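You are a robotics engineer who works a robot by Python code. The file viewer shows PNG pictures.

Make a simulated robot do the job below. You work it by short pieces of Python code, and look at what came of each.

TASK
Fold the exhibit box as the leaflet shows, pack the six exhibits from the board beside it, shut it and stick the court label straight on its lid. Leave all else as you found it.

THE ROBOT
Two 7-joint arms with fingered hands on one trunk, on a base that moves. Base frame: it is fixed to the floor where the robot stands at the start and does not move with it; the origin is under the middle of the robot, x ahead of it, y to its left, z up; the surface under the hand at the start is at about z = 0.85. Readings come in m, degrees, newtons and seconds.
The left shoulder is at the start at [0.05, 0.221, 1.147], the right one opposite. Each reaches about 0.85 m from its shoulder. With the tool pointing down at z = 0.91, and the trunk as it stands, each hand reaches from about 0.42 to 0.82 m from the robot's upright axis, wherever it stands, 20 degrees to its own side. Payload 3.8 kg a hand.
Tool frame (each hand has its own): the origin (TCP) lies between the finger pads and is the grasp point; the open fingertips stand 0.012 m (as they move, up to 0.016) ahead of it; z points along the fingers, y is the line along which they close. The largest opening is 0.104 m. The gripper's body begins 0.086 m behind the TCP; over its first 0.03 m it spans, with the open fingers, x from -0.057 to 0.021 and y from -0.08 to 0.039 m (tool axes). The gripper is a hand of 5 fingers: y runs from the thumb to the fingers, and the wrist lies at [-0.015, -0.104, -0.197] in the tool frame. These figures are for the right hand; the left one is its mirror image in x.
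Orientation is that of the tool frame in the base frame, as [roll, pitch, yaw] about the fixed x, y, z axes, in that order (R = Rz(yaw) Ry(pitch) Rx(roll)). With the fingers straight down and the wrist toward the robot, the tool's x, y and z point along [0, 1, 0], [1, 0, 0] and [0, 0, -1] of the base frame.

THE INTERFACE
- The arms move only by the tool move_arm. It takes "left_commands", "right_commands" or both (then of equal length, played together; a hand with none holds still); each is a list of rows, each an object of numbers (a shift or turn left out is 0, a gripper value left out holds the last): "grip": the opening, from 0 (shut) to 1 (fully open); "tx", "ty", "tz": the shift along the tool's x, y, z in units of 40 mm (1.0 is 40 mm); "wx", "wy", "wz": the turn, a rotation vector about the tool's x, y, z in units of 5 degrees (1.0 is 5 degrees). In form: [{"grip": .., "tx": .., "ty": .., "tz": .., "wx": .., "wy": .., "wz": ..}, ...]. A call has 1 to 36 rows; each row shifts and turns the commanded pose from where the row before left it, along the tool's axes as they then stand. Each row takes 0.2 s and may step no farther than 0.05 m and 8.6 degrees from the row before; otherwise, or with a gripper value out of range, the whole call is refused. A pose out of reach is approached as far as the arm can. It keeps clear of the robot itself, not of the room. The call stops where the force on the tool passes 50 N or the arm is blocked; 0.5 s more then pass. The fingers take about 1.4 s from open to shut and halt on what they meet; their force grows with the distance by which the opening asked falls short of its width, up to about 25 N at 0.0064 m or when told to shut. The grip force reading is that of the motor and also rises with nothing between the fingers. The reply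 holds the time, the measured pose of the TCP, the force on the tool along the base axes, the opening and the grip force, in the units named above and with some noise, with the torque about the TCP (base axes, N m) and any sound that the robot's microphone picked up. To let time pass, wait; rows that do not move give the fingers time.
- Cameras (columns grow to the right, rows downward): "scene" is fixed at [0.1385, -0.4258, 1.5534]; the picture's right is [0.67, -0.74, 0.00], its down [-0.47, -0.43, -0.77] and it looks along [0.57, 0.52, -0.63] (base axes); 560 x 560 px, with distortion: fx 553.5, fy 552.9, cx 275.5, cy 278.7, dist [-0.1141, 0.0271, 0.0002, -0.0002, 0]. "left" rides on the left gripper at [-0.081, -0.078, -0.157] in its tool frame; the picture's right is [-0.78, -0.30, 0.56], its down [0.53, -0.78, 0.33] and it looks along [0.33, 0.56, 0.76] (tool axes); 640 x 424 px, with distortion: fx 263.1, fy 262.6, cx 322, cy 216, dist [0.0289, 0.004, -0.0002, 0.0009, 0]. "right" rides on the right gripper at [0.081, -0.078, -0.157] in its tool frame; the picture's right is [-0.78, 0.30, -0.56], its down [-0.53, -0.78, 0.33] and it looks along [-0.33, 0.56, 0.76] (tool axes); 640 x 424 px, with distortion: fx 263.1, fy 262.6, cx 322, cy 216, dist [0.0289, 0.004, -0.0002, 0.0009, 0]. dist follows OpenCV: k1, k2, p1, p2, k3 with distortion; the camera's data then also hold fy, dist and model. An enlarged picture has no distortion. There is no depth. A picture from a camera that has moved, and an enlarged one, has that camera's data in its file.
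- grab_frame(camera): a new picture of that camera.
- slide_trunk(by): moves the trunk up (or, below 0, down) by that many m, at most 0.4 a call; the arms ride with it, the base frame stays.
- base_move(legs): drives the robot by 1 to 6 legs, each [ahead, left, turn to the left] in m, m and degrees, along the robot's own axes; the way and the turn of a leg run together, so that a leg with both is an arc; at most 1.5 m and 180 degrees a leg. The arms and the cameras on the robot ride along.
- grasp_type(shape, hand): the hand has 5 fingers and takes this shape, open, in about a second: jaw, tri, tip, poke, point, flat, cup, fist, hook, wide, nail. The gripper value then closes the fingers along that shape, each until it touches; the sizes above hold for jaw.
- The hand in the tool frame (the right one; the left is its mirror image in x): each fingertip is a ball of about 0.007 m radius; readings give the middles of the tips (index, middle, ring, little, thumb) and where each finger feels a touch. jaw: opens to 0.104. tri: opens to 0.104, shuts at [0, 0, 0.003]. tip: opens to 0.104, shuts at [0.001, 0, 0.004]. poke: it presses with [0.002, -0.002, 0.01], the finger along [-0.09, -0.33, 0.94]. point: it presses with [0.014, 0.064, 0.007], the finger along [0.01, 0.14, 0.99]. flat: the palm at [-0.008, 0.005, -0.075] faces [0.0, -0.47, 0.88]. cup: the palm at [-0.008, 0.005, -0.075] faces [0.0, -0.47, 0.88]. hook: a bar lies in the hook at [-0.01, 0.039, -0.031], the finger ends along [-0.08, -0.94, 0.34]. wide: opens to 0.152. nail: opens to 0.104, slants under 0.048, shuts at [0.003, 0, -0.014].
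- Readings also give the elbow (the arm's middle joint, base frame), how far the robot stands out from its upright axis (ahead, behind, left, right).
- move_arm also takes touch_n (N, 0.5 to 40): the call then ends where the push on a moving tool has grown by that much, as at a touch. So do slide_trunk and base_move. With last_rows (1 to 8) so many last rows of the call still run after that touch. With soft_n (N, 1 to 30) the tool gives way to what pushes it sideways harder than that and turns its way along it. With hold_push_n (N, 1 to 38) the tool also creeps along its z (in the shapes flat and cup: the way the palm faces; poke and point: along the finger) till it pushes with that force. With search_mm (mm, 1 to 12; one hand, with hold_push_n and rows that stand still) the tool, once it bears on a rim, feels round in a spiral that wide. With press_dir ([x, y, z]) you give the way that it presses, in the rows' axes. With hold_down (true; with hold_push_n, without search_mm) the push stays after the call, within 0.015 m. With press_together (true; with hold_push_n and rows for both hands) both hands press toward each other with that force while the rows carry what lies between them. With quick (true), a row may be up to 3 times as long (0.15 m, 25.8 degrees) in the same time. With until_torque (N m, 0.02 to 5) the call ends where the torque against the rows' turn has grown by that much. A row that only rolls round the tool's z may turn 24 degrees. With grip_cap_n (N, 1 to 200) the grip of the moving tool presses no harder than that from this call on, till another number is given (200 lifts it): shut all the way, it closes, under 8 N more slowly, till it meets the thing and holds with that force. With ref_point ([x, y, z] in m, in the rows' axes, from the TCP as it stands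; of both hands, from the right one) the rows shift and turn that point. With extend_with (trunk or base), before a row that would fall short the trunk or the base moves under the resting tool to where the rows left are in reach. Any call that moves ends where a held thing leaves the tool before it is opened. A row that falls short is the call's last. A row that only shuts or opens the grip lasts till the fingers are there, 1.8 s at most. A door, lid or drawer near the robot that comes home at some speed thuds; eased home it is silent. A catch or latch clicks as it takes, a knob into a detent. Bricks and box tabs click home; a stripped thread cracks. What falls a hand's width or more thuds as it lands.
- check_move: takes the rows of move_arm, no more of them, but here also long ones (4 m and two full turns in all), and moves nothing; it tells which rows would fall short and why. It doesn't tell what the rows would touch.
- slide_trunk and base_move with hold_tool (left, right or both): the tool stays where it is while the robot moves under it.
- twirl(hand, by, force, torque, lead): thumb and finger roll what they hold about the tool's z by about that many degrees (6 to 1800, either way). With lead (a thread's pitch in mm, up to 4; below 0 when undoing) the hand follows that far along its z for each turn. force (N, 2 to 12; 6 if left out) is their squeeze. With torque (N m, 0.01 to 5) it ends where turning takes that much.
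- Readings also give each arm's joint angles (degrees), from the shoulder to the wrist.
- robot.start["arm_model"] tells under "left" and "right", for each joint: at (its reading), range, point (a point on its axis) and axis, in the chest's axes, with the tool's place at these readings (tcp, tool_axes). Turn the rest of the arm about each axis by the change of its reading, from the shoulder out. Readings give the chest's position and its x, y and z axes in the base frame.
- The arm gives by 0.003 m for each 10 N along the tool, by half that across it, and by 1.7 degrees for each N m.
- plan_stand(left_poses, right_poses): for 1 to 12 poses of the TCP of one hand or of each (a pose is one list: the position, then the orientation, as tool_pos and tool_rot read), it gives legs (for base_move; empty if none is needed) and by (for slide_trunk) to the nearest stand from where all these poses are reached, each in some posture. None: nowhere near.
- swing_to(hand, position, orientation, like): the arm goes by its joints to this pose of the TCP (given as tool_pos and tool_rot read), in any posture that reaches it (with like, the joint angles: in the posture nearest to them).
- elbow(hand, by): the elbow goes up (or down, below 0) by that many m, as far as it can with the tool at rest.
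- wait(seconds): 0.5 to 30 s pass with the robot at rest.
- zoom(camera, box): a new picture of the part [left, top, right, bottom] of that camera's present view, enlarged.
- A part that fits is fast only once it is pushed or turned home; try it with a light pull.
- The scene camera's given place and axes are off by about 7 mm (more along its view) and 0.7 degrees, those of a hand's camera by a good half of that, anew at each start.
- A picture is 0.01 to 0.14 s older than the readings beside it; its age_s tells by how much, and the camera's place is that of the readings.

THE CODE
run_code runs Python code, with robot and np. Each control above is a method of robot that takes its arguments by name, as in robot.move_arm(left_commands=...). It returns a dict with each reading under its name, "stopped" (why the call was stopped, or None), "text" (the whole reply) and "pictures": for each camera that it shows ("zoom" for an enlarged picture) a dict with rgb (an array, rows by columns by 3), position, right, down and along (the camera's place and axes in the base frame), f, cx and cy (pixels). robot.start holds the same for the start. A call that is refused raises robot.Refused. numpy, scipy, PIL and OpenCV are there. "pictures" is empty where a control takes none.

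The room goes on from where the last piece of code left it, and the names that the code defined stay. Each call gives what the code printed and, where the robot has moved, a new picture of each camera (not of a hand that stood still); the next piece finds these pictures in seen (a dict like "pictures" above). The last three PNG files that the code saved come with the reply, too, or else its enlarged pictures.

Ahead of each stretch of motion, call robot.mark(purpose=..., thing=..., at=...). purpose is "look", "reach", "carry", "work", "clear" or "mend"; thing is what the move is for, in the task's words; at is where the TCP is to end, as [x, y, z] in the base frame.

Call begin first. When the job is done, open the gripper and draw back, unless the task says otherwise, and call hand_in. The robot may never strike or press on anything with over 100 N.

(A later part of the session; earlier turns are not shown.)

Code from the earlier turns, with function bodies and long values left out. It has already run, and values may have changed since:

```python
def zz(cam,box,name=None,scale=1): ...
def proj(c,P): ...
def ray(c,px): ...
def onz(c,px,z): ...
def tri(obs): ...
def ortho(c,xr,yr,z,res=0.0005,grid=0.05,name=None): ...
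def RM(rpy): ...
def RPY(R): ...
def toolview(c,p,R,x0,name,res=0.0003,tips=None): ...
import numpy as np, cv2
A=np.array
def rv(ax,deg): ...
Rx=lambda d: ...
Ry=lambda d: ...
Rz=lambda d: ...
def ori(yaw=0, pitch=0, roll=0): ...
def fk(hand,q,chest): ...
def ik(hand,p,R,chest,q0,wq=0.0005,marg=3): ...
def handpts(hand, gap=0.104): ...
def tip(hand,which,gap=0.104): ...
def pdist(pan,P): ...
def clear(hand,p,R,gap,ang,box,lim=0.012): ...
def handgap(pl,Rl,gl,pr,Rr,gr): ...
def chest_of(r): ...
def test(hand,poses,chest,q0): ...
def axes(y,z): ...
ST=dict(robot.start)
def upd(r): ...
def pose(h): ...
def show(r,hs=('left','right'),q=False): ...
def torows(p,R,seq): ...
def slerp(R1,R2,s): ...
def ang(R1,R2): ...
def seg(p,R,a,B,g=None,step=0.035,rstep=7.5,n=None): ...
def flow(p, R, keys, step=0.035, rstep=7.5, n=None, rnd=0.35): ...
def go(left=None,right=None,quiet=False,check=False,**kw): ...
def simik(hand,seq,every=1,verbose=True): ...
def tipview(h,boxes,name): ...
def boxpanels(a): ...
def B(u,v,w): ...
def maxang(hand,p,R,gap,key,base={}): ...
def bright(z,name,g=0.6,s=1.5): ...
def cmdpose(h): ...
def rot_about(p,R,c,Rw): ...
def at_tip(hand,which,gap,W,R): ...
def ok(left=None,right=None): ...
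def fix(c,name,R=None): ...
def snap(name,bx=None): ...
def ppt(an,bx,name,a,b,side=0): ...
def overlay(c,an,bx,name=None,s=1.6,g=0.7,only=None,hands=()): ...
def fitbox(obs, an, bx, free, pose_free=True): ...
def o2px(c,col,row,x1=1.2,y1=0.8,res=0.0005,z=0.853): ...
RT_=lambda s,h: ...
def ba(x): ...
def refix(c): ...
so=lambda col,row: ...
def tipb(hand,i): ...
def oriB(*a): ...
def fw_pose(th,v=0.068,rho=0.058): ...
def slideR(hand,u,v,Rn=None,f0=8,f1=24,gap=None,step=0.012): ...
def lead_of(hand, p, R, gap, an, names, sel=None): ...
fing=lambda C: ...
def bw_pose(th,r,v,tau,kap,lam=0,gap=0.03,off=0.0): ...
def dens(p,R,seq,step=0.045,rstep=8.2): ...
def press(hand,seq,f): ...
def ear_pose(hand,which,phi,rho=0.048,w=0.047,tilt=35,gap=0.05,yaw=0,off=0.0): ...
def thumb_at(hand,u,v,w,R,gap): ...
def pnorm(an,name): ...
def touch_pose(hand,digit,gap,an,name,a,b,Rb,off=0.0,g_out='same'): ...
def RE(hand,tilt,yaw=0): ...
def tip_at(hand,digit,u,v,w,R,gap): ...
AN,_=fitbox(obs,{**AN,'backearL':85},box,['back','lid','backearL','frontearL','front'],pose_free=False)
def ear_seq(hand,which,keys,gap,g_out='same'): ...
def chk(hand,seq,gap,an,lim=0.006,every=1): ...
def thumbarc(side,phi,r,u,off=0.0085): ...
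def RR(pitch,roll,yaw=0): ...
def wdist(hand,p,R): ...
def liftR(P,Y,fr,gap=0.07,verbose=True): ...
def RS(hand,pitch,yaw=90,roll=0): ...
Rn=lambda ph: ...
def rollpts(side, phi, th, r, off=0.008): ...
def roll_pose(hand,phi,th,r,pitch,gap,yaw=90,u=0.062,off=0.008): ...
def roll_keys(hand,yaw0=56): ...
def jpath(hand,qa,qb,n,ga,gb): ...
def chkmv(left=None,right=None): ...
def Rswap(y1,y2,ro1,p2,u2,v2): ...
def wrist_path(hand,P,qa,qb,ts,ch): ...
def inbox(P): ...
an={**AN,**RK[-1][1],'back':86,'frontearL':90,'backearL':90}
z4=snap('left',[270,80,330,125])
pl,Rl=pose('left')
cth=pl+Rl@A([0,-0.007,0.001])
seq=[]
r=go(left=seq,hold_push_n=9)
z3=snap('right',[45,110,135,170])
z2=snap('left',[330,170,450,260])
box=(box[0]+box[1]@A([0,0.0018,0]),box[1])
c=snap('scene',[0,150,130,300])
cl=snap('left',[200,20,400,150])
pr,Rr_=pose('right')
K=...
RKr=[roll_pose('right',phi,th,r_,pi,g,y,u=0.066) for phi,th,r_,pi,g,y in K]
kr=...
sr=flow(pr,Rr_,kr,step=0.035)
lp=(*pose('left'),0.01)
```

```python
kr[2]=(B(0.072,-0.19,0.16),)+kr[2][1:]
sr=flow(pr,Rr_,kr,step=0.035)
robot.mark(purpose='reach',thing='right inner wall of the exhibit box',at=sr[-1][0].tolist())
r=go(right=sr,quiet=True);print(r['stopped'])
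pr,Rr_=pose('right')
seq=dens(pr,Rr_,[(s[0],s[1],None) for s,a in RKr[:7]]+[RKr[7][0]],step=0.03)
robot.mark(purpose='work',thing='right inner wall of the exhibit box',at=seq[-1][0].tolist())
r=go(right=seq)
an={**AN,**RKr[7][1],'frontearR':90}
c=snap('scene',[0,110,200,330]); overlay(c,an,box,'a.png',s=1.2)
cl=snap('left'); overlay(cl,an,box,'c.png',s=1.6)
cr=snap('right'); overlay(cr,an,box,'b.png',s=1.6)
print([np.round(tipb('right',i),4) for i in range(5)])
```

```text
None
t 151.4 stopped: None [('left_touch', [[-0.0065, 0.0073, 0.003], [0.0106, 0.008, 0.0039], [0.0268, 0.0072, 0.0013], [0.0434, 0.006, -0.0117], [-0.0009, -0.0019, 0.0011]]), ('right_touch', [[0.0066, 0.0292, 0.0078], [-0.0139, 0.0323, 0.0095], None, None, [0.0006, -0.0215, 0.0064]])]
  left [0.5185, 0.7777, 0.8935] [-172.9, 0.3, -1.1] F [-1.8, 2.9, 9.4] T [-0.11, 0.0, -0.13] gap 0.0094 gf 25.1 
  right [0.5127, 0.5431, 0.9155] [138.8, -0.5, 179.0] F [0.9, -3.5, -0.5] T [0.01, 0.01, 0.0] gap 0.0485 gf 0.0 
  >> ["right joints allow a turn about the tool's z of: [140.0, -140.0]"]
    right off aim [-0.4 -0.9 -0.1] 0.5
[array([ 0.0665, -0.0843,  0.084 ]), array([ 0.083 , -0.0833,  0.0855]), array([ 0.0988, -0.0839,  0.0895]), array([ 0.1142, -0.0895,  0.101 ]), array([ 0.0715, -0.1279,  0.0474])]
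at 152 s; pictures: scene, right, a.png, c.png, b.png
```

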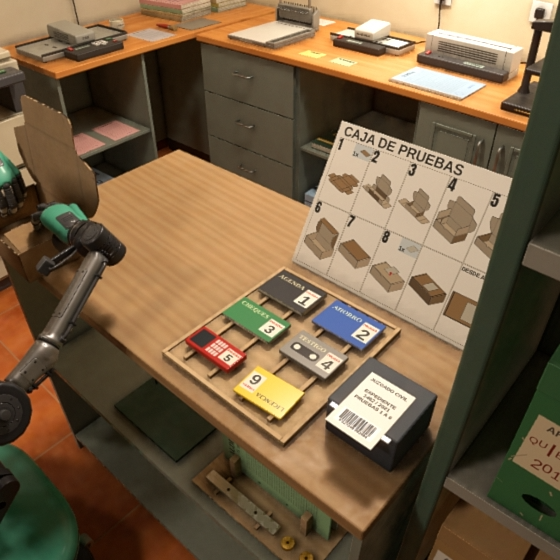

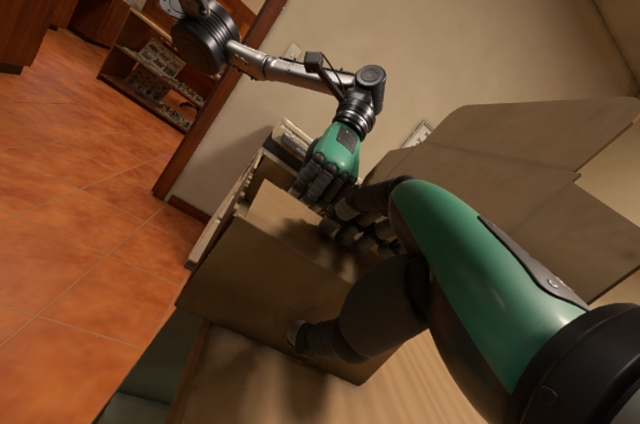

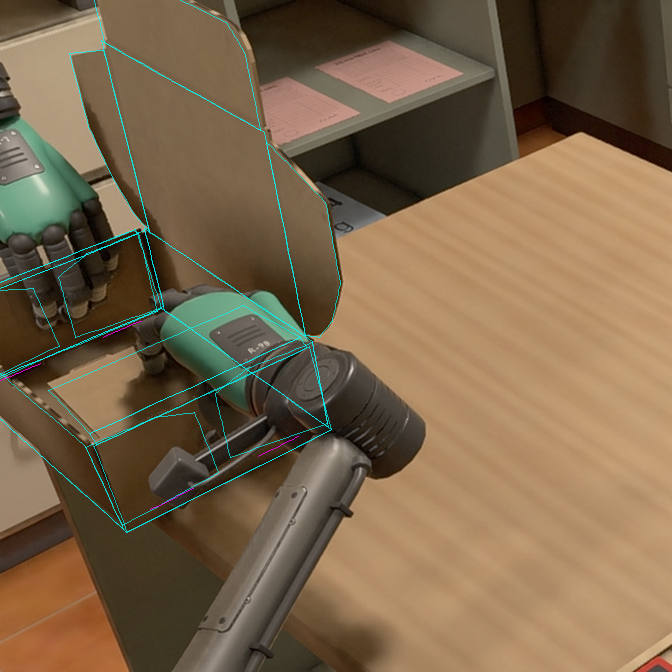

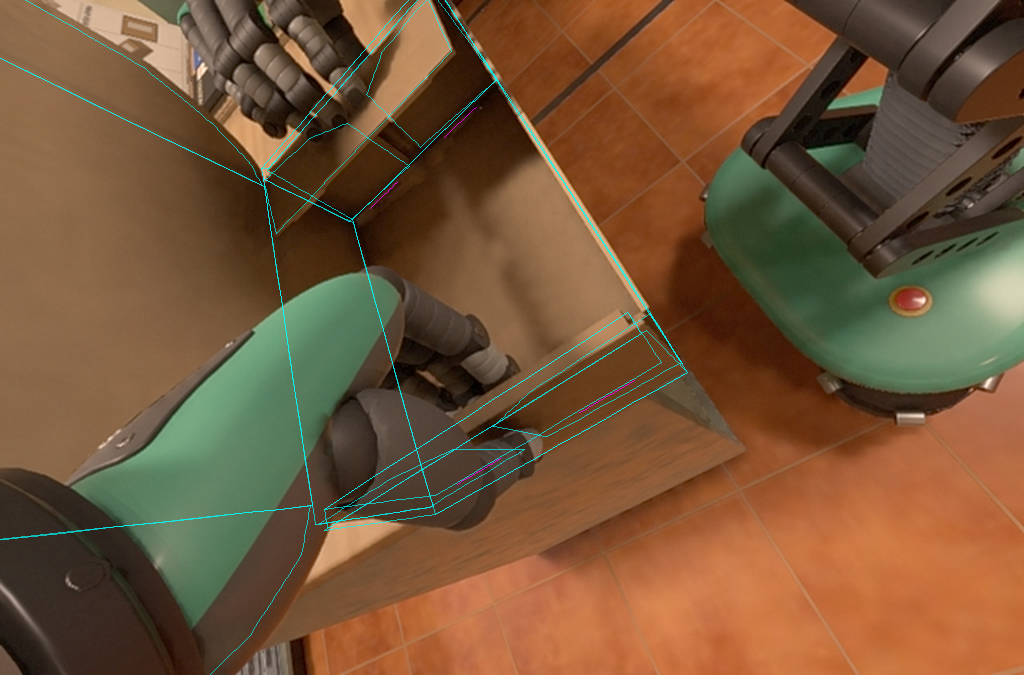

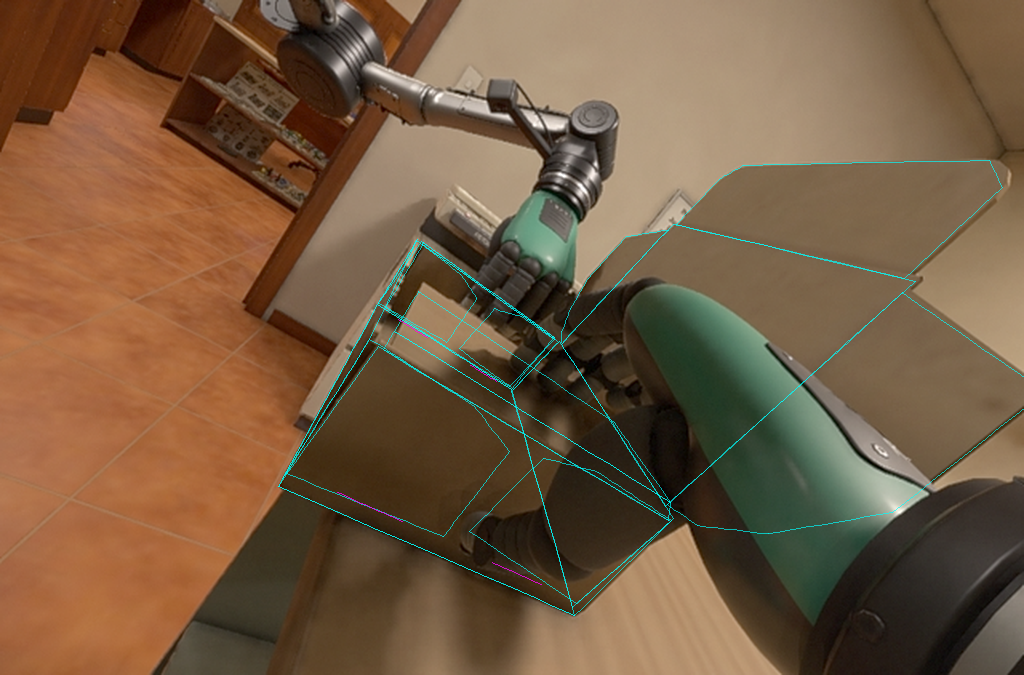

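```python
pr,Rr_=pose('right')
ks=[s for s,a in RKr[8:]]
seq=[];pp,RRp,gp=pr,Rr_,0.054
for s in ks:
    seq+= [((pp+s[0])/2,slerp(RRp,s[1],0.5),(gp+s[2])/2),s];pp,RRp,gp=s
for pi,ty,g in ((4,-0.013,0.008),(7,-0.011,0.0),(11,-0.009,0.0),(15,-0.0075,0.0),(19,-0.0062,0.0),(19,-0.0062,0.0)):
    Rn=RS('right',pi,90);seq.append((B(0.072,-0.1315,0.0415)-Rn@A([0,ty,0.001]),Rn,g))
print(len(seq),chkmv(right=seq))
robot.mark(purpose='work',thing='right inner wall of the exhibit box',at=seq[-1][0].tolist())
r=go(right=seq)
AN.update(sideR=90,spineR=90,innerR=90,frontearR=90,backearR=90)
cl=snap('left',[200,40,340,150]); overlay(cl,AN,box,'c.png',s=1.6,g=0.5);bright(cl,'a.png',0.45,1.6)
print([np.round(tipb('right',i),4) for i in range(5)])
```

```text
14 every row is in reach
t 155.0 stopped: None [('left_touch', [[-0.0072, 0.0083, 0.0039], [0.011, 0.008, 0.0038], [0.027, 0.0077, -0.0016], [0.043, 0.0059, -0.0118], [-0.0002, -0.0018, 0.0012]]), ('right_touch', [[0.006, 0.0171, 0.0035], [-0.0109, 0.016, 0.0034], None, None, [0.001, -0.0034, 0.0011]])]
  left [0.5184, 0.7757, 0.8915] [-173.2, 0.2, -1.2] F [-0.8, -2.4, 9.1] T [-0.17, -0.04, -0.12] gap 0.009 gf 25.1 
  right [0.5123, 0.5301, 0.8946] [161.6, 0.1, 178.9] F [1.0, 6.0, -0.1] T [0.01, -0.01, -0.01] gap 0.0265 gf 12.9 
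  >> ["right joints allow a turn about the tool's z of: [130.0, -150.0]"]
    right off aim [-0.5  2.   0.1] 0.6
[array([ 0.0661, -0.1026,  0.0478]), array([ 0.0827, -0.1019,  0.0475]), array([ 0.0987, -0.0978,  0.0529]), array([ 0.114 , -0.1074,  0.0631]), array([ 0.0707, -0.1331,  0.0416])]
at 155 s; pictures: scene, right, c.png, a.png
```

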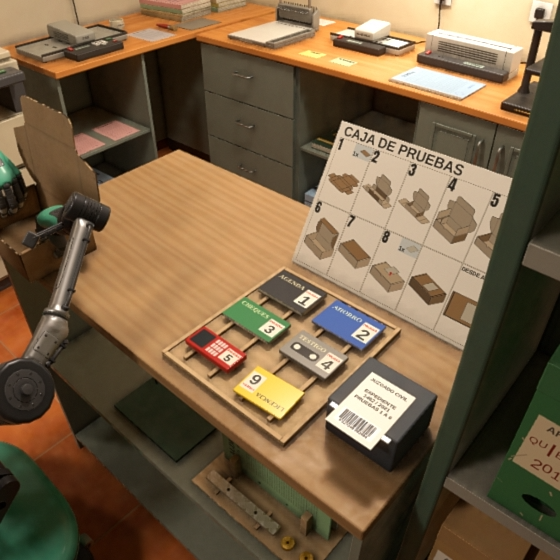

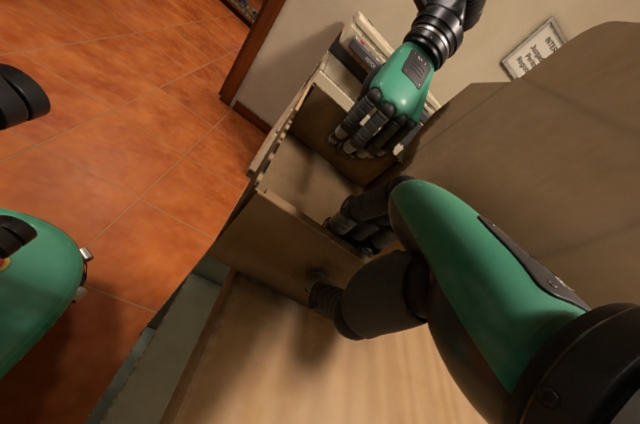

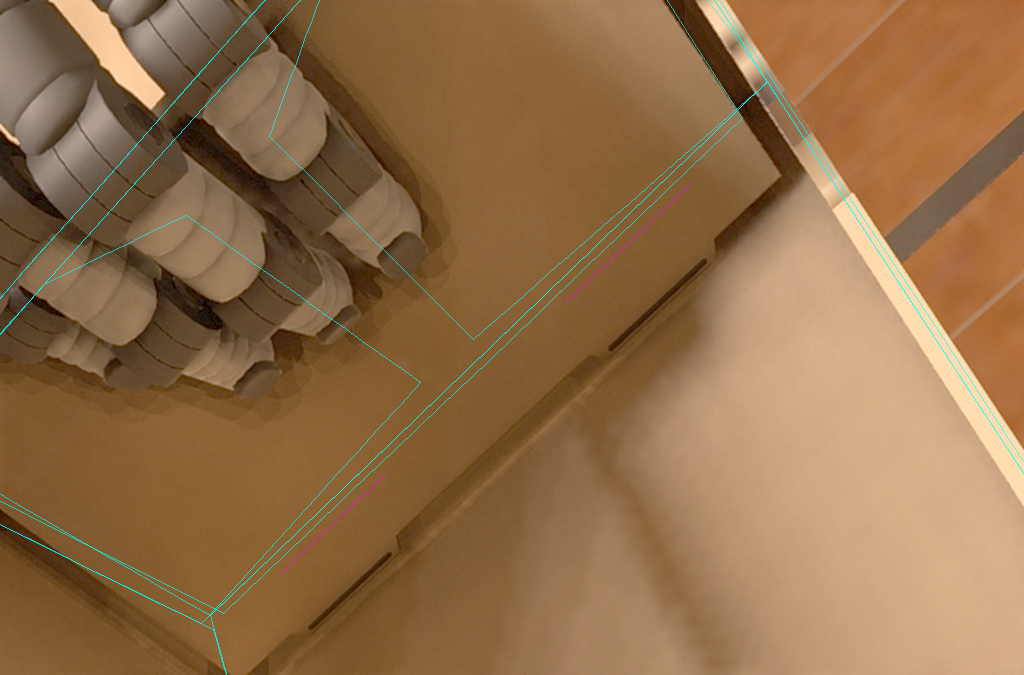

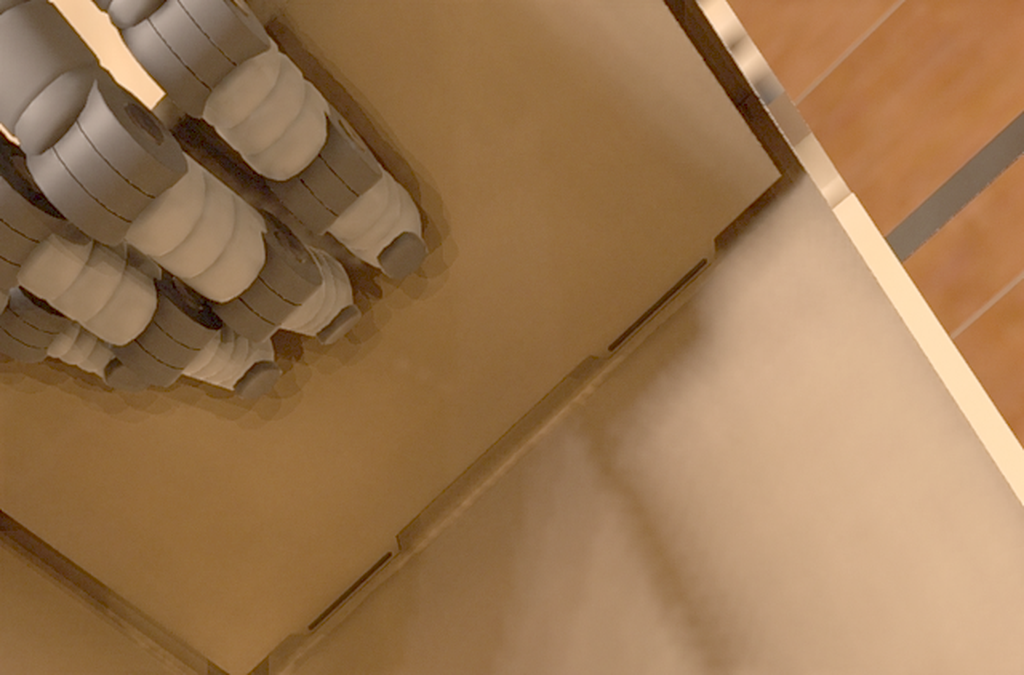

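```python
pr,Rr_=cmdpose('right')
t=pr+box[1]@A([0,0.002,0])
r=go(right=[(t,Rr_,0.0)])
r=upd(robot.move_arm(right_commands=[{'grip':0.0}]*2));show(r)
cl=snap('left',[200,40,340,150]); overlay(cl,AN,box,'c.png',s=1.6,g=0.5)
print([np.round(tipb('right',i),4) for i in range(5)])
```

```text
t 155.7 stopped: None [('left_touch', [[-0.0068, 0.0087, 0.0042], [0.0114, 0.0079, 0.0042], [0.027, 0.0077, -0.0008], [0.0433, 0.0056, -0.0122], [-0.0011, -0.0022, 0.0005]]), ('right_touch', [[0.0055, 0.0148, 0.0043], [-0.0108, 0.0153, 0.0035], None, [-0.0429, 0.0141, -0.012], [0.0005, -0.0036, 0.0021]])]
  left [0.5184, 0.7756, 0.8915] [-173.1, 0.2, -0.9] F [-0.4, -1.8, 9.7] T [-0.1, 0.0, -0.15] gap 0.009 gf 24.6 
  right [0.5141, 0.5298, 0.8951] [161.2, 0.1, 179.0] F [0.6, 1.2, 0.2] T [-0.07, 0.03, 0.03] gap 0.023 gf 18.8 
  >> ["right joints allow a turn about the tool's z of: [120.0, -150.0]"]
    right off aim [ 1.9 -1.1  0.1] 0.4
t 156.6 stopped: None [('left_touch', [[-0.0069, 0.0086, 0.0044], [0.011, 0.0077, 0.0036], [0.0275, 0.0079, -0.001], [0.0429, 0.0066, -0.0114], [-0.0011, -0.0017, 0.0013]]), ('right_touch', [[0.0062, 0.0153, 0.0046], [-0.0104, 0.0148, 0.004], [-0.0274, 0.015, 0.0006], [-0.0425, 0.0152, -0.0116], [0.0013, -0.0047, 0.0017]])]
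  left [0.5184, 0.7757, 0.8915] [-173.1, 0.2, -0.9] F [0.5, -2.5, 9.1] T [-0.14, -0.01, -0.16] gap 0.009 gf 25.0 
  right [0.5139, 0.5299, 0.8955] [161.0, 0.2, 179.0] F [1.7, 2.8, 0.9] T [-0.06, 0.0, 0.08] gap 0.019 gf 24.7 
  >> ["right joints allow a turn about the tool's z of: [120.0, -150.0]"]
[array([ 0.0661, -0.1049,  0.0474]), array([ 0.0847, -0.1042,  0.0486]), array([ 0.1   , -0.1053,  0.0518]), array([ 0.1156, -0.1091,  0.0631]), array([ 0.0726, -0.1318,  0.0411])]
at 157 s; pictures: scene, right, c.png
```

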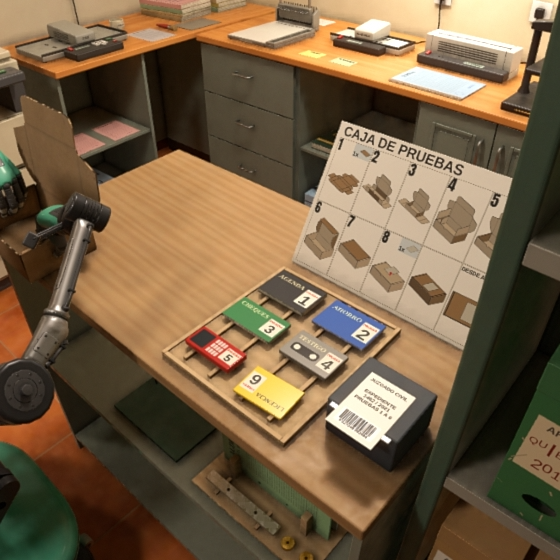

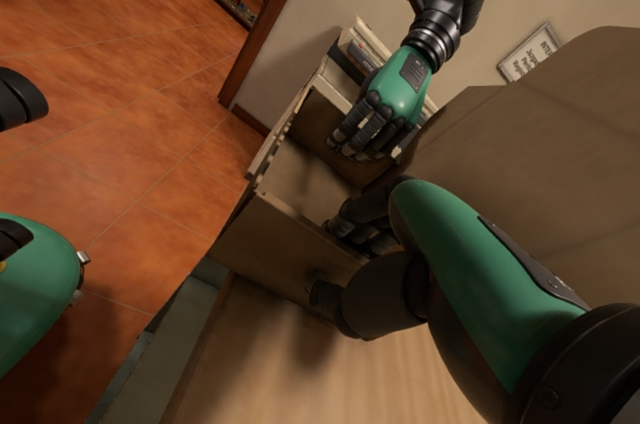

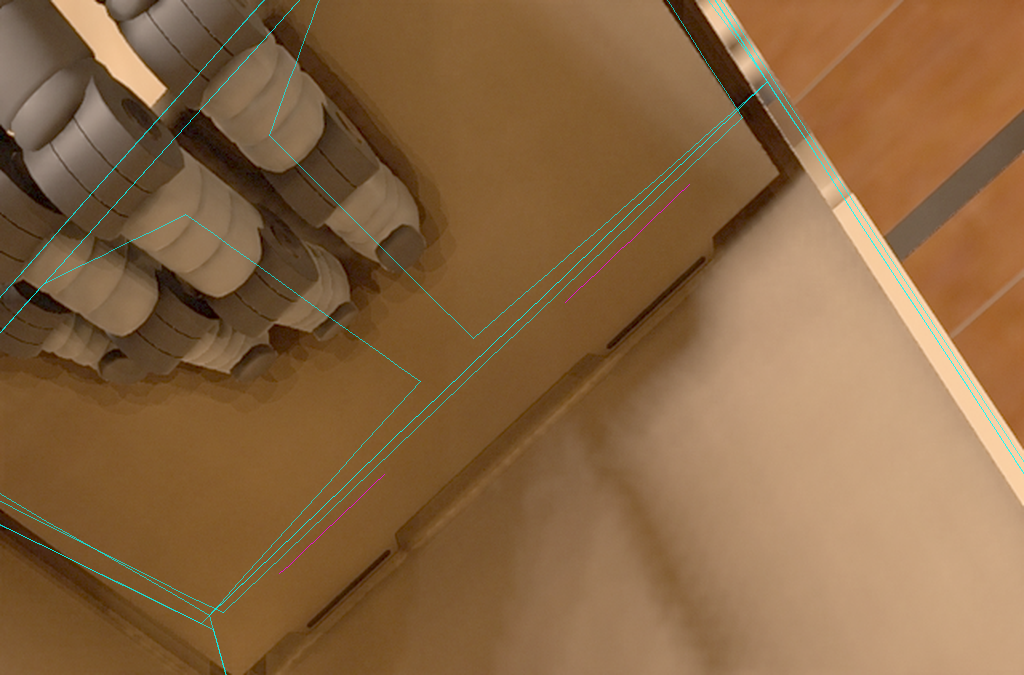

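```python
def Rp(pi,ty,w=0.038,v=-0.1315,g=None):
    Rn=RS('right',pi,90);return (B(0.072,v,w)-Rn@A([0,ty,0.001]),Rn,g)
seq=[Rp(17,-0.013,0.041,-0.133,0.027),Rp(10,-0.019,0.039,-0.134,0.027),Rp(3,-0.02,0.037,-0.134,0.027),Rp(-3,-0.016,0.036,-0.133,0.018),Rp(-3,-0.0115,0.036,-0.1315,0.006)]
robot.mark(purpose='mend',thing='right inner wall of the exhibit box (tabs wedged on the floor)',at=seq[-1][0].tolist())
r=go(right=seq,quiet=True);print(r['stopped'])
r=upd(robot.move_arm(right_commands=[{'grip':0.0}]*2));show(r)
print([np.round(tipb('right',i),4) for i in range(5)])
```

```text
None
t 158.6 stopped: None [('left_touch', [[-0.0053, 0.0077, 0.0029], [0.011, 0.0082, 0.004], [0.0286, 0.0083, -0.0016], [0.0434, 0.0059, -0.0111], [-0.0009, -0.0007, 0.0006]]), ('right_touch', [[0.0052, 0.0135, 0.0049], [-0.0109, 0.0147, 0.0075], [-0.0276, 0.0133, 0.002], None, [-0.0004, -0.0085, 0.0023]])]
  left [0.517, 0.7769, 0.8929] [-173.1, 0.2, -1.1] F [-0.8, -1.6, 9.1] T [-0.1, -0.02, -0.23] gap 0.01 gf 25.2 
  right [0.5132, 0.5364, 0.8885] [-177.3, 0.1, 179.0] F [0.9, 2.1, 6.1] T [0.24, -0.02, 0.1] gap 0.0205 gf 25.1 
  >> ["right joints allow a turn about the tool's z of: [100.0, -150.0]"]
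[array([ 0.0663, -0.0997,  0.0346]), array([ 0.0839, -0.0993,  0.0352]), array([ 0.1008, -0.1005,  0.0373]), array([ 0.116 , -0.1017,  0.0505]), array([ 0.0722, -0.1303,  0.0373])]
at 159 s; pictures: scene, right
```

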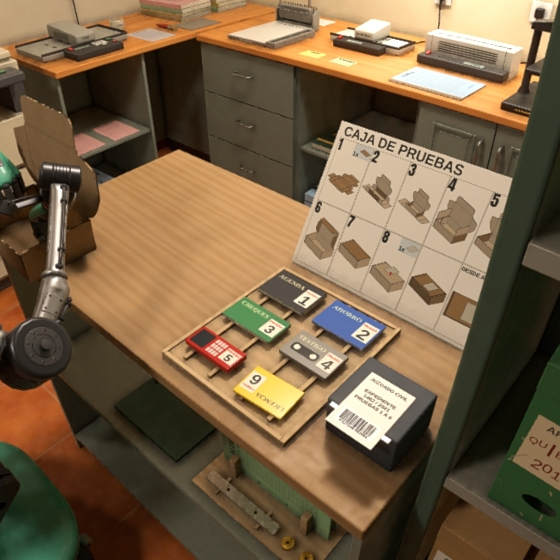

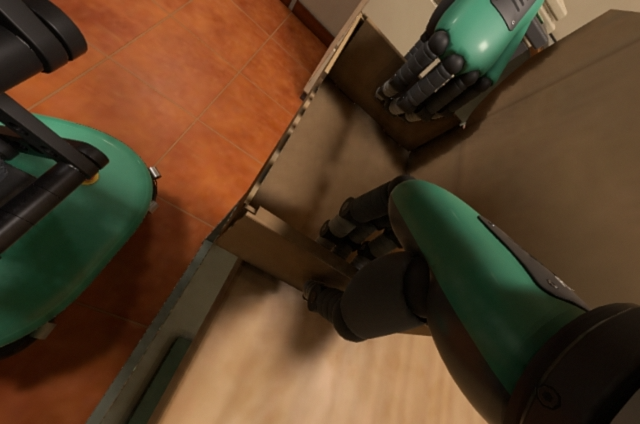

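```python
pr,Rr_=pose('right');cth=pr+Rr_@A([0,-0.008,0.001])
seq=[]
for a,d in ((3.5,0.0005),(7,0.001),(10.5,0.002),(14,0.003),(17,0.004),(20,0.005),(20,0.005)):
    pp,RRp=rot_about(pr,Rr_,cth,box[1]@Rx(a)@box[1].T);seq.append((pp+box[1]@A([0,-d,0]),RRp,None))
robot.mark(purpose='work',thing='right inner wall of the exhibit box',at=seq[-1][0].tolist())
r=go(right=seq)
cl=snap('left',[200,40,340,150]); overlay(cl,AN,box,'c.png',s=1.6,g=0.5);bright(cl,'a.png',0.45,1.6)
print([np.round(tipb('right',i),4) for i in range(5)])
```

```text
t 160.3 stopped: None [('left_touch', [[-0.0048, 0.0079, 0.004], [0.0111, 0.0091, 0.0045], [0.0278, 0.0077, -0.0006], [0.0433, 0.0063, -0.0121], [-0.0008, -0.0008, 0.0008]]), ('right_touch', [[0.0062, 0.0118, 0.0029], [-0.0104, 0.0114, 0.0031], [-0.0277, 0.0128, -0.0004], [-0.0427, 0.0152, -0.012], [0.001, -0.0035, 0.0011]])]
  left [0.5174, 0.7772, 0.8928] [-173.1, 0.3, -1.1] F [-1.0, -1.3, 8.4] T [-0.14, -0.01, -0.18] gap 0.0105 gf 25.4 
  right [0.514, 0.5302, 0.8902] [163.6, 0.2, 179.2] F [-0.6, 1.7, 0.2] T [-0.2, -0.06, 0.32] gap 0.0192 gf 24.5 
  >> ["right joints allow a turn about the tool's z of: [120.0, -150.0]"]
    right off aim [ 0.9 -0.5 -1. ] 0.9
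[array([ 0.067 , -0.1067,  0.0423]), array([ 0.0838, -0.1068,  0.0422]), array([ 0.1003, -0.1071,  0.0441]), array([ 0.1152, -0.1085,  0.0572]), array([ 0.072 , -0.1311,  0.0383])]
at 161 s; pictures: scene, right, c.png, a.png
```

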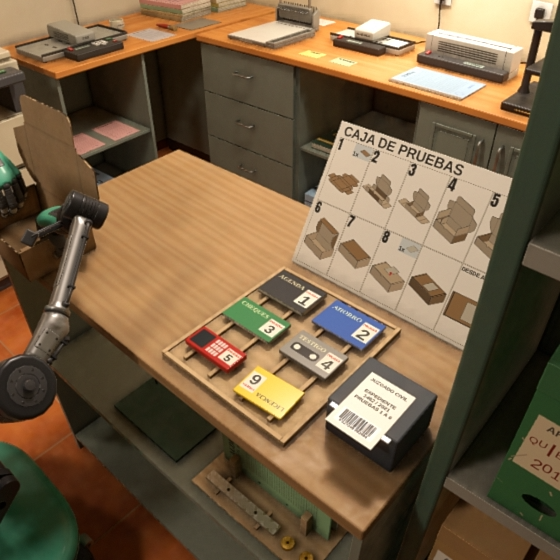

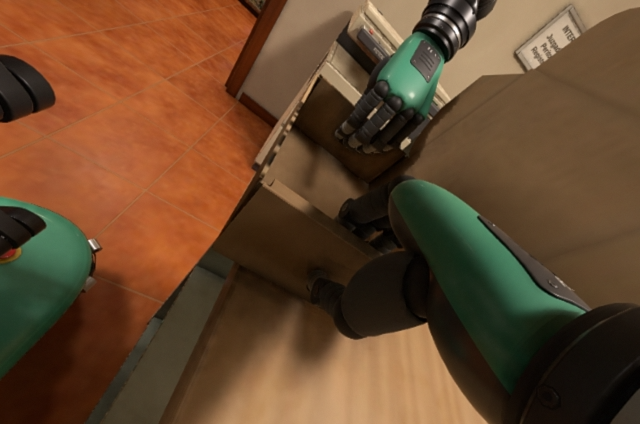

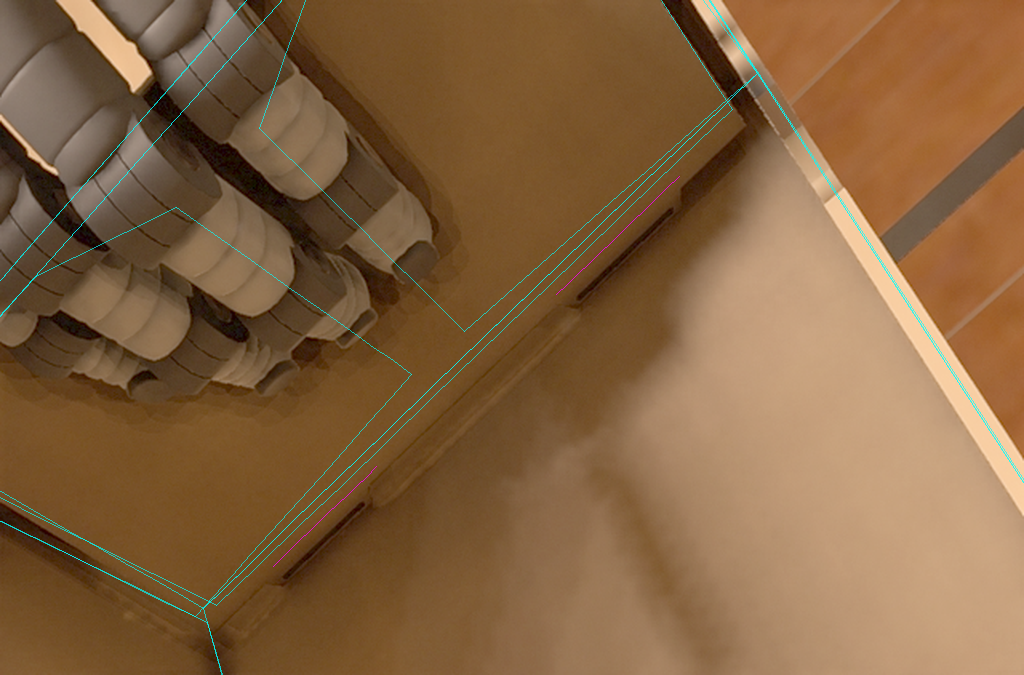

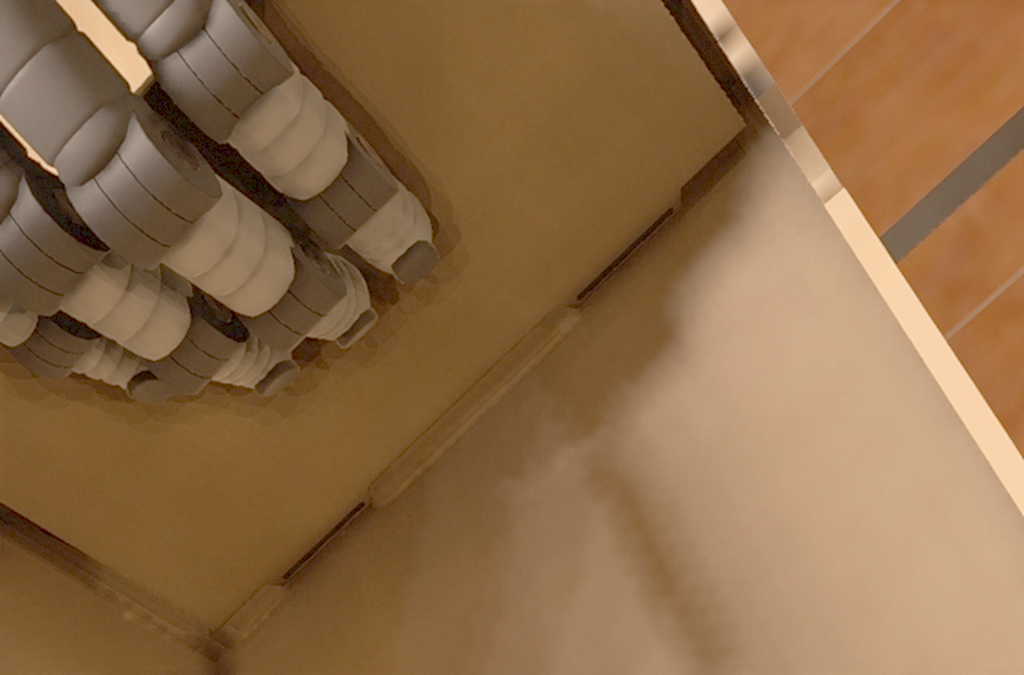

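```python
pr,Rr_=pose('right');cth=pr+Rr_@A([0,-0.005,0.001])
seq=[]
for a,d in ((2.5,0.001),(5,0.002),(7,0.0028),(7,0.0028)):
    pp,RRp=rot_about(pr,Rr_,cth,box[1]@Rx(a)@box[1].T);seq.append((pp+box[1]@A([0,-d,0]),RRp,None))
r=go(right=seq)
cl=snap('left',[200,40,340,150]); overlay(cl,AN,box,'c.png',s=1.6,g=0.5);bright(cl,'a.png',0.45,1.6)
print([np.round(tipb('right',i),4) for i in range(5)])
```

```text
t 162.1 stopped: None [('left_touch', [[-0.0055, 0.0086, 0.0043], [0.0114, 0.0095, 0.0045], [0.0277, 0.0082, -0.0011], [0.0427, 0.0071, -0.0119], [-0.0011, -0.0011, 0.0]]), ('right_touch', [[0.006, 0.0104, 0.0019], [-0.0125, 0.0109, 0.0014], [-0.0273, 0.0112, -0.0024], [-0.0462, 0.0223, -0.0327], [0.0005, -0.0021, 0.0002]])]
  left [0.5185, 0.7752, 0.8912] [-173.1, 0.1, -1.3] F [0.3, -3.1, 8.7] T [-0.15, -0.06, -0.17] gap 0.0105 gf 24.7 
  right [0.512, 0.5281, 0.89] [156.9, 0.1, 179.5] F [-1.8, 5.8, -1.4] T [-0.47, 0.11, 0.56] gap 0.0182 gf 25.2 
  >> ["right joints allow a turn about the tool's z of: [130.0, -140.0]"]
    right off aim [-1.9  1.  -0.7] 0.5
[array([ 0.0651, -0.1111,  0.0438]), array([ 0.0828, -0.1105,  0.0438]), array([ 0.0983, -0.1113,  0.0461]), array([ 0.1128, -0.1129,  0.0587]), array([ 0.0704, -0.1319,  0.039 ])]
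at 162 s; pictures: scene, right, c.png, a.png
```

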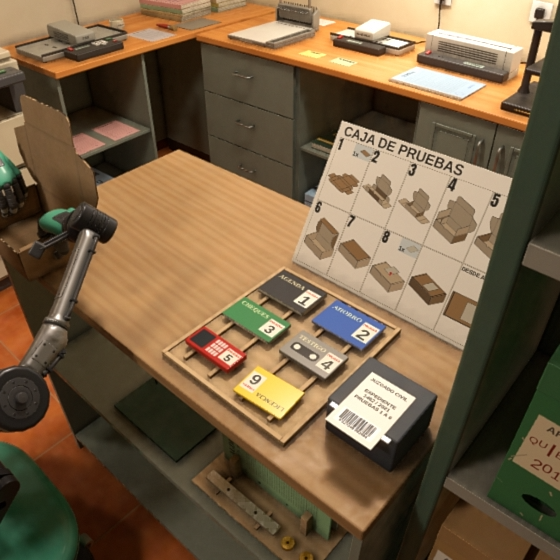

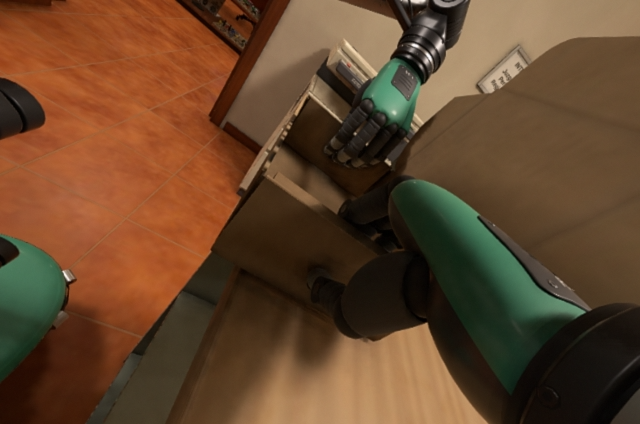

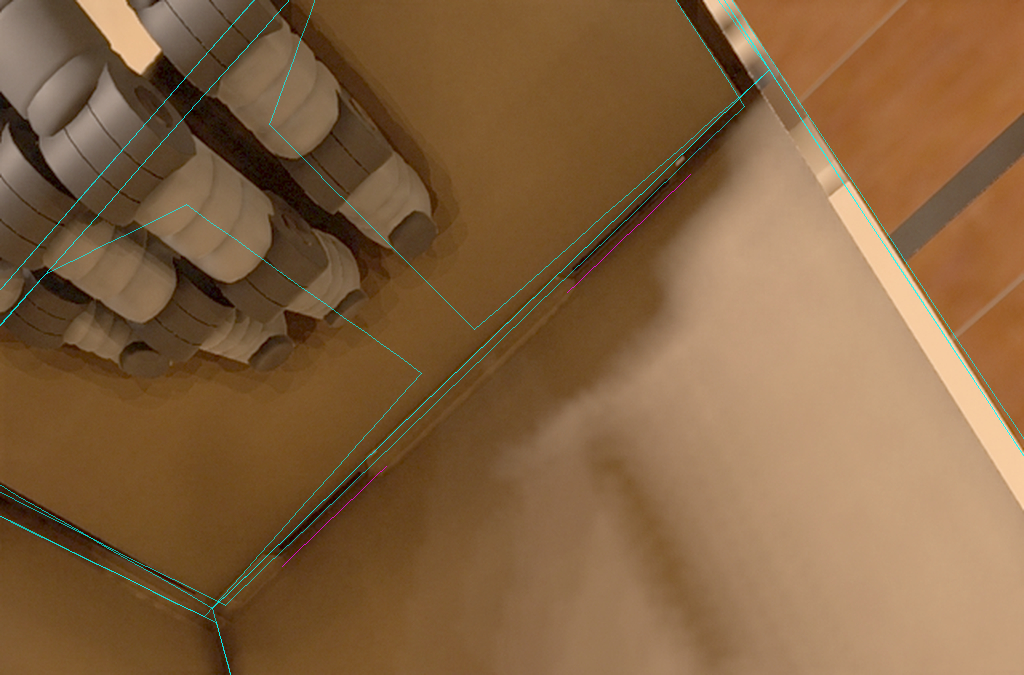

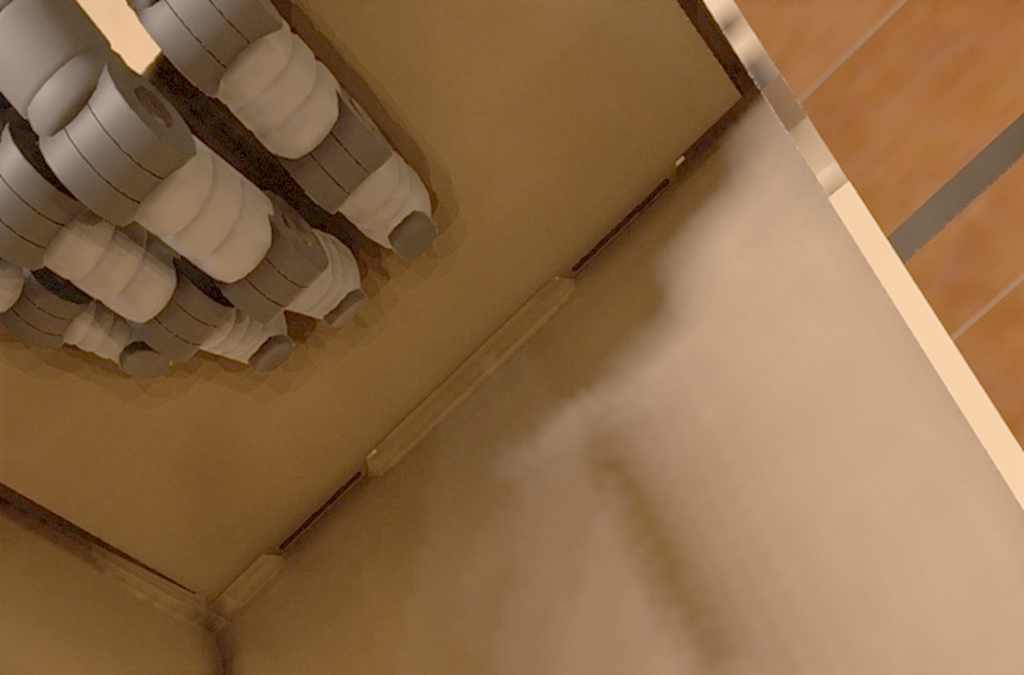

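```python
z=snap('left',[268,55,308,85]); bright(z,'a.png',0.4,1.5)
z2=snap('left',[228,98,268,128]); bright(z2,'b.png',0.4,1.5)
```

```text
at 162 s; pictures: a.png, b.png
```

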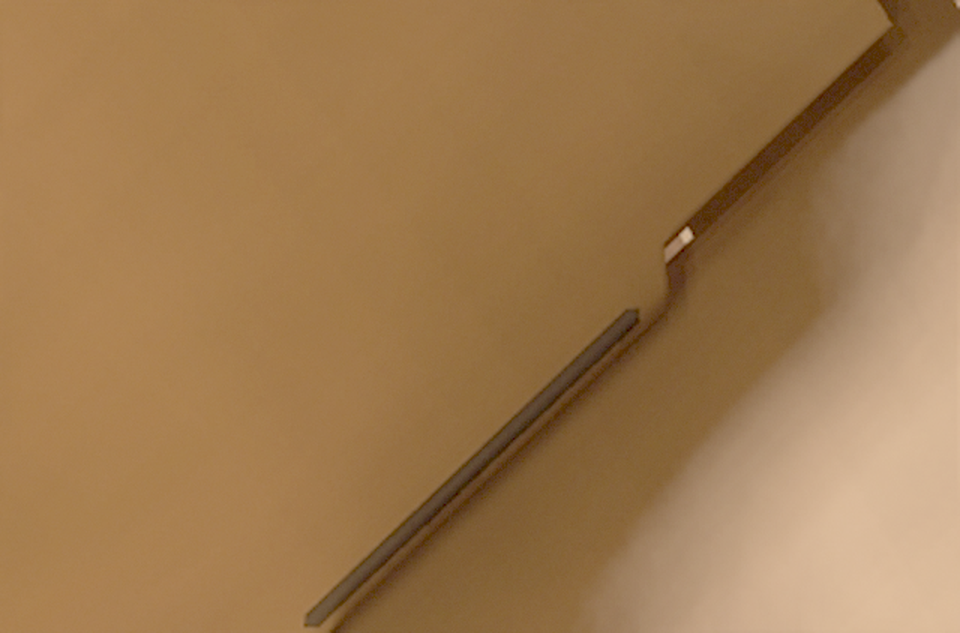

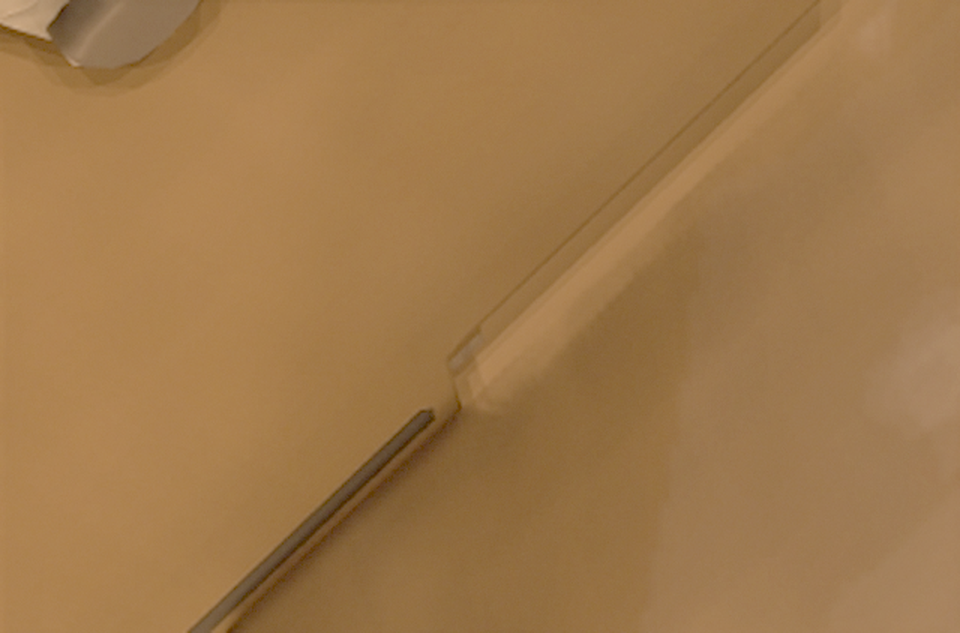

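```python
seq=[Rp(19,-0.009,0.039,-0.1335,0.02),Rp(12,-0.015,0.037,-0.135,0.02),Rp(5,-0.017,0.034,-0.136,0.02),Rp(-2,-0.013,0.031,-0.134,0.012),Rp(-2,-0.009,0.031,-0.1325,0.003)]
robot.mark(purpose='mend',thing='right inner wall of the exhibit box (tabs 3 mm short of the slots)',at=seq[-1][0].tolist())
r=go(right=seq,quiet=True);print(r['stopped'],r.get('heard'))
r=upd(robot.move_arm(right_commands=[{'grip':0.0}]*2));show(r)
print([np.round(tipb('right',i),4) for i in range(5)])
z=snap('left',[268,55,308,85]); bright(z,'a.png',0.4,1.5)
cl=snap('left',[200,40,340,150]); overlay(cl,AN,box,'c.png',s=1.6,g=0.5)
```

```text
None None
t 164.3 stopped: None [('left_touch', [[-0.0044, 0.0094, 0.0038], [0.0115, 0.0088, 0.0041], [0.0282, 0.0072, -0.0012], [0.0431, 0.0058, -0.012], [-0.0009, -0.0009, 0.0002]]), ('right_touch', [[0.0053, 0.0053, 0.0037], [-0.0106, 0.006, 0.003], [-0.0275, 0.0063, 0.0005], [-0.0429, 0.0062, -0.0118], [-0.0003, -0.004, 0.0005]])]
  left [0.5186, 0.7768, 0.8921] [-173.1, 0.2, -1.1] F [0.8, -1.9, 9.1] T [-0.13, 0.01, -0.13] gap 0.0106 gf 25.0 
  right [0.5144, 0.5312, 0.883] [-179.0, -0.3, 178.6] F [0.6, 3.5, 0.2] T [0.06, 0.04, 0.14] gap 0.009 gf 25.0 
  >> ["right joints allow a turn about the tool's z of: [100.0, -150.0]"]
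[array([ 0.0686, -0.113 ,  0.0294]), array([ 0.0832, -0.112 ,  0.0301]), array([ 0.1009, -0.112 ,  0.0326]), array([ 0.1166, -0.1136,  0.0439]), array([ 0.0741, -0.1322,  0.0325])]
at 164 s; pictures: scene, right, a.png, c.png
```

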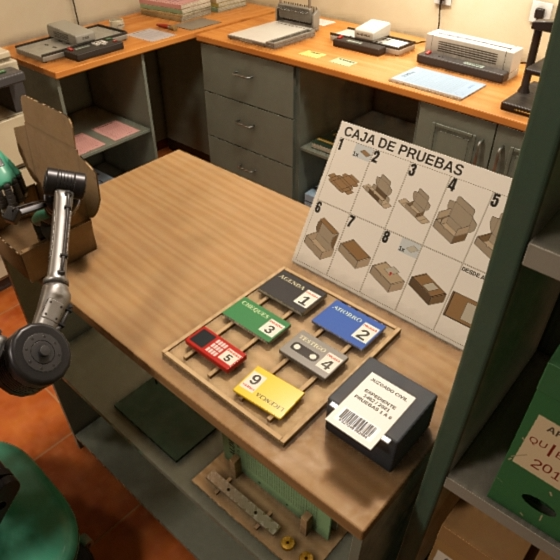

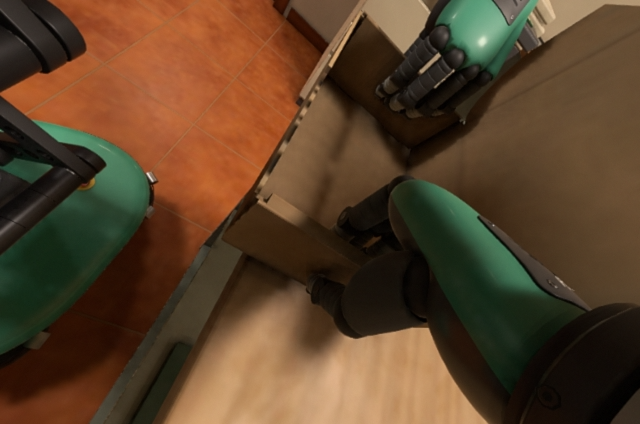

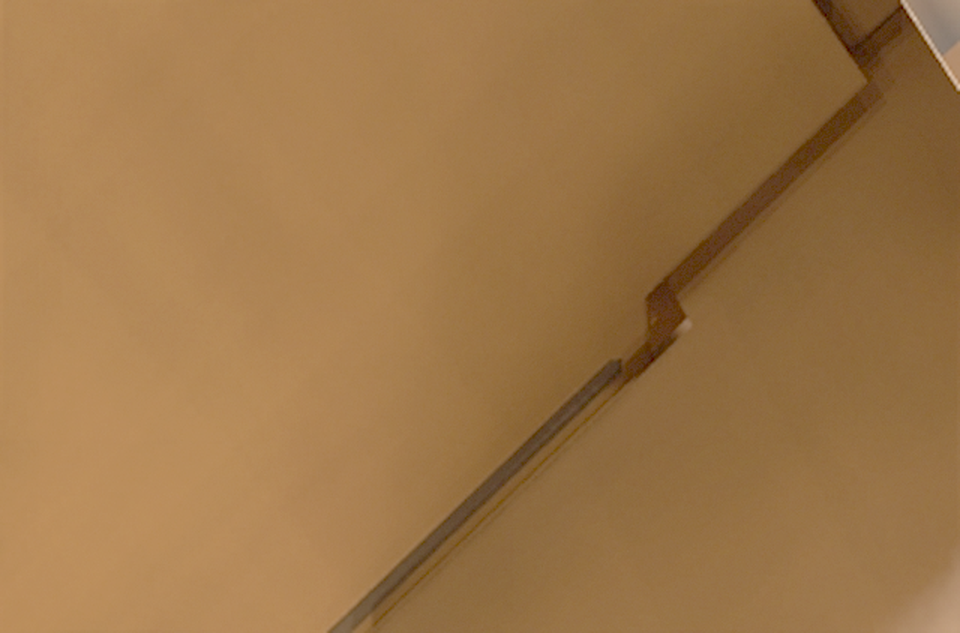

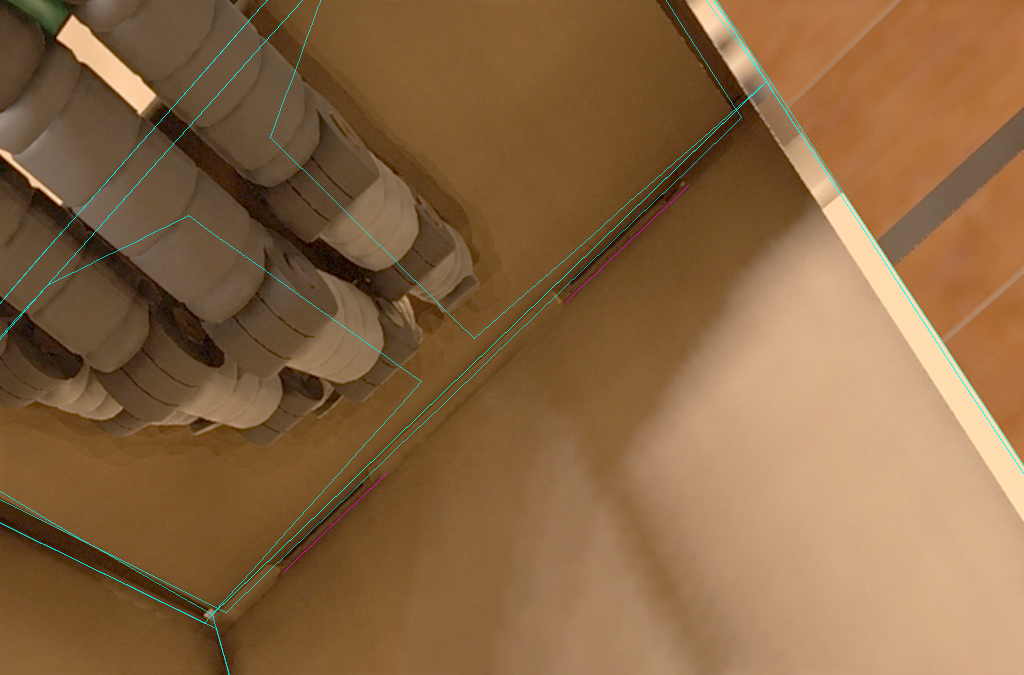

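```python
pr,Rr_=pose('right');cth=pr+Rr_@A([0,-0.008,0.001])
seq=[]
for a in (2.5,5,7,7):
    pp,RRp=rot_about(pr,Rr_,cth,box[1]@Rx(-a)@box[1].T);seq.append((pp,RRp,None))
robot.mark(purpose='work',thing='right inner wall of the exhibit box (tabs into slots)',at=seq[-1][0].tolist())
r=go(right=seq,hold_push_n=10);print(r.get('heard'))
z=snap('left',[268,55,308,85]); bright(z,'a.png',0.4,1.5)
```

```text
t 165.4 stopped: None [('left_touch', [[-0.0051, 0.0091, 0.0037], [0.0112, 0.0092, 0.0039], [0.0277, 0.0085, -0.0013], [0.0433, 0.0061, -0.0123], [-0.0013, -0.0014, -0.0001]]), ('right_touch', [[0.0045, 0.005, 0.0041], [-0.0105, 0.0059, 0.0044], [-0.0269, 0.0046, -0.0007], [-0.0427, 0.0042, -0.0116], [-0.0002, -0.0055, 0.002]])]
  left [0.5185, 0.7767, 0.8921] [-173.1, 0.1, -1.1] F [0.6, -1.6, 9.2] T [-0.09, -0.02, -0.13] gap 0.0106 gf 25.1 
  right [0.5144, 0.5334, 0.8809] [-172.3, 0.2, 178.2] F [2.6, 2.3, 9.5] T [0.1, 0.0, 0.09] gap 0.0083 gf 24.7 
  >> ["right joints allow a turn about the tool's z of: [90.0, -150.0]"]
    right off aim [-0.   2.2 -1.1] 0.7
None
at 165 s; pictures: scene, right, a.png
```

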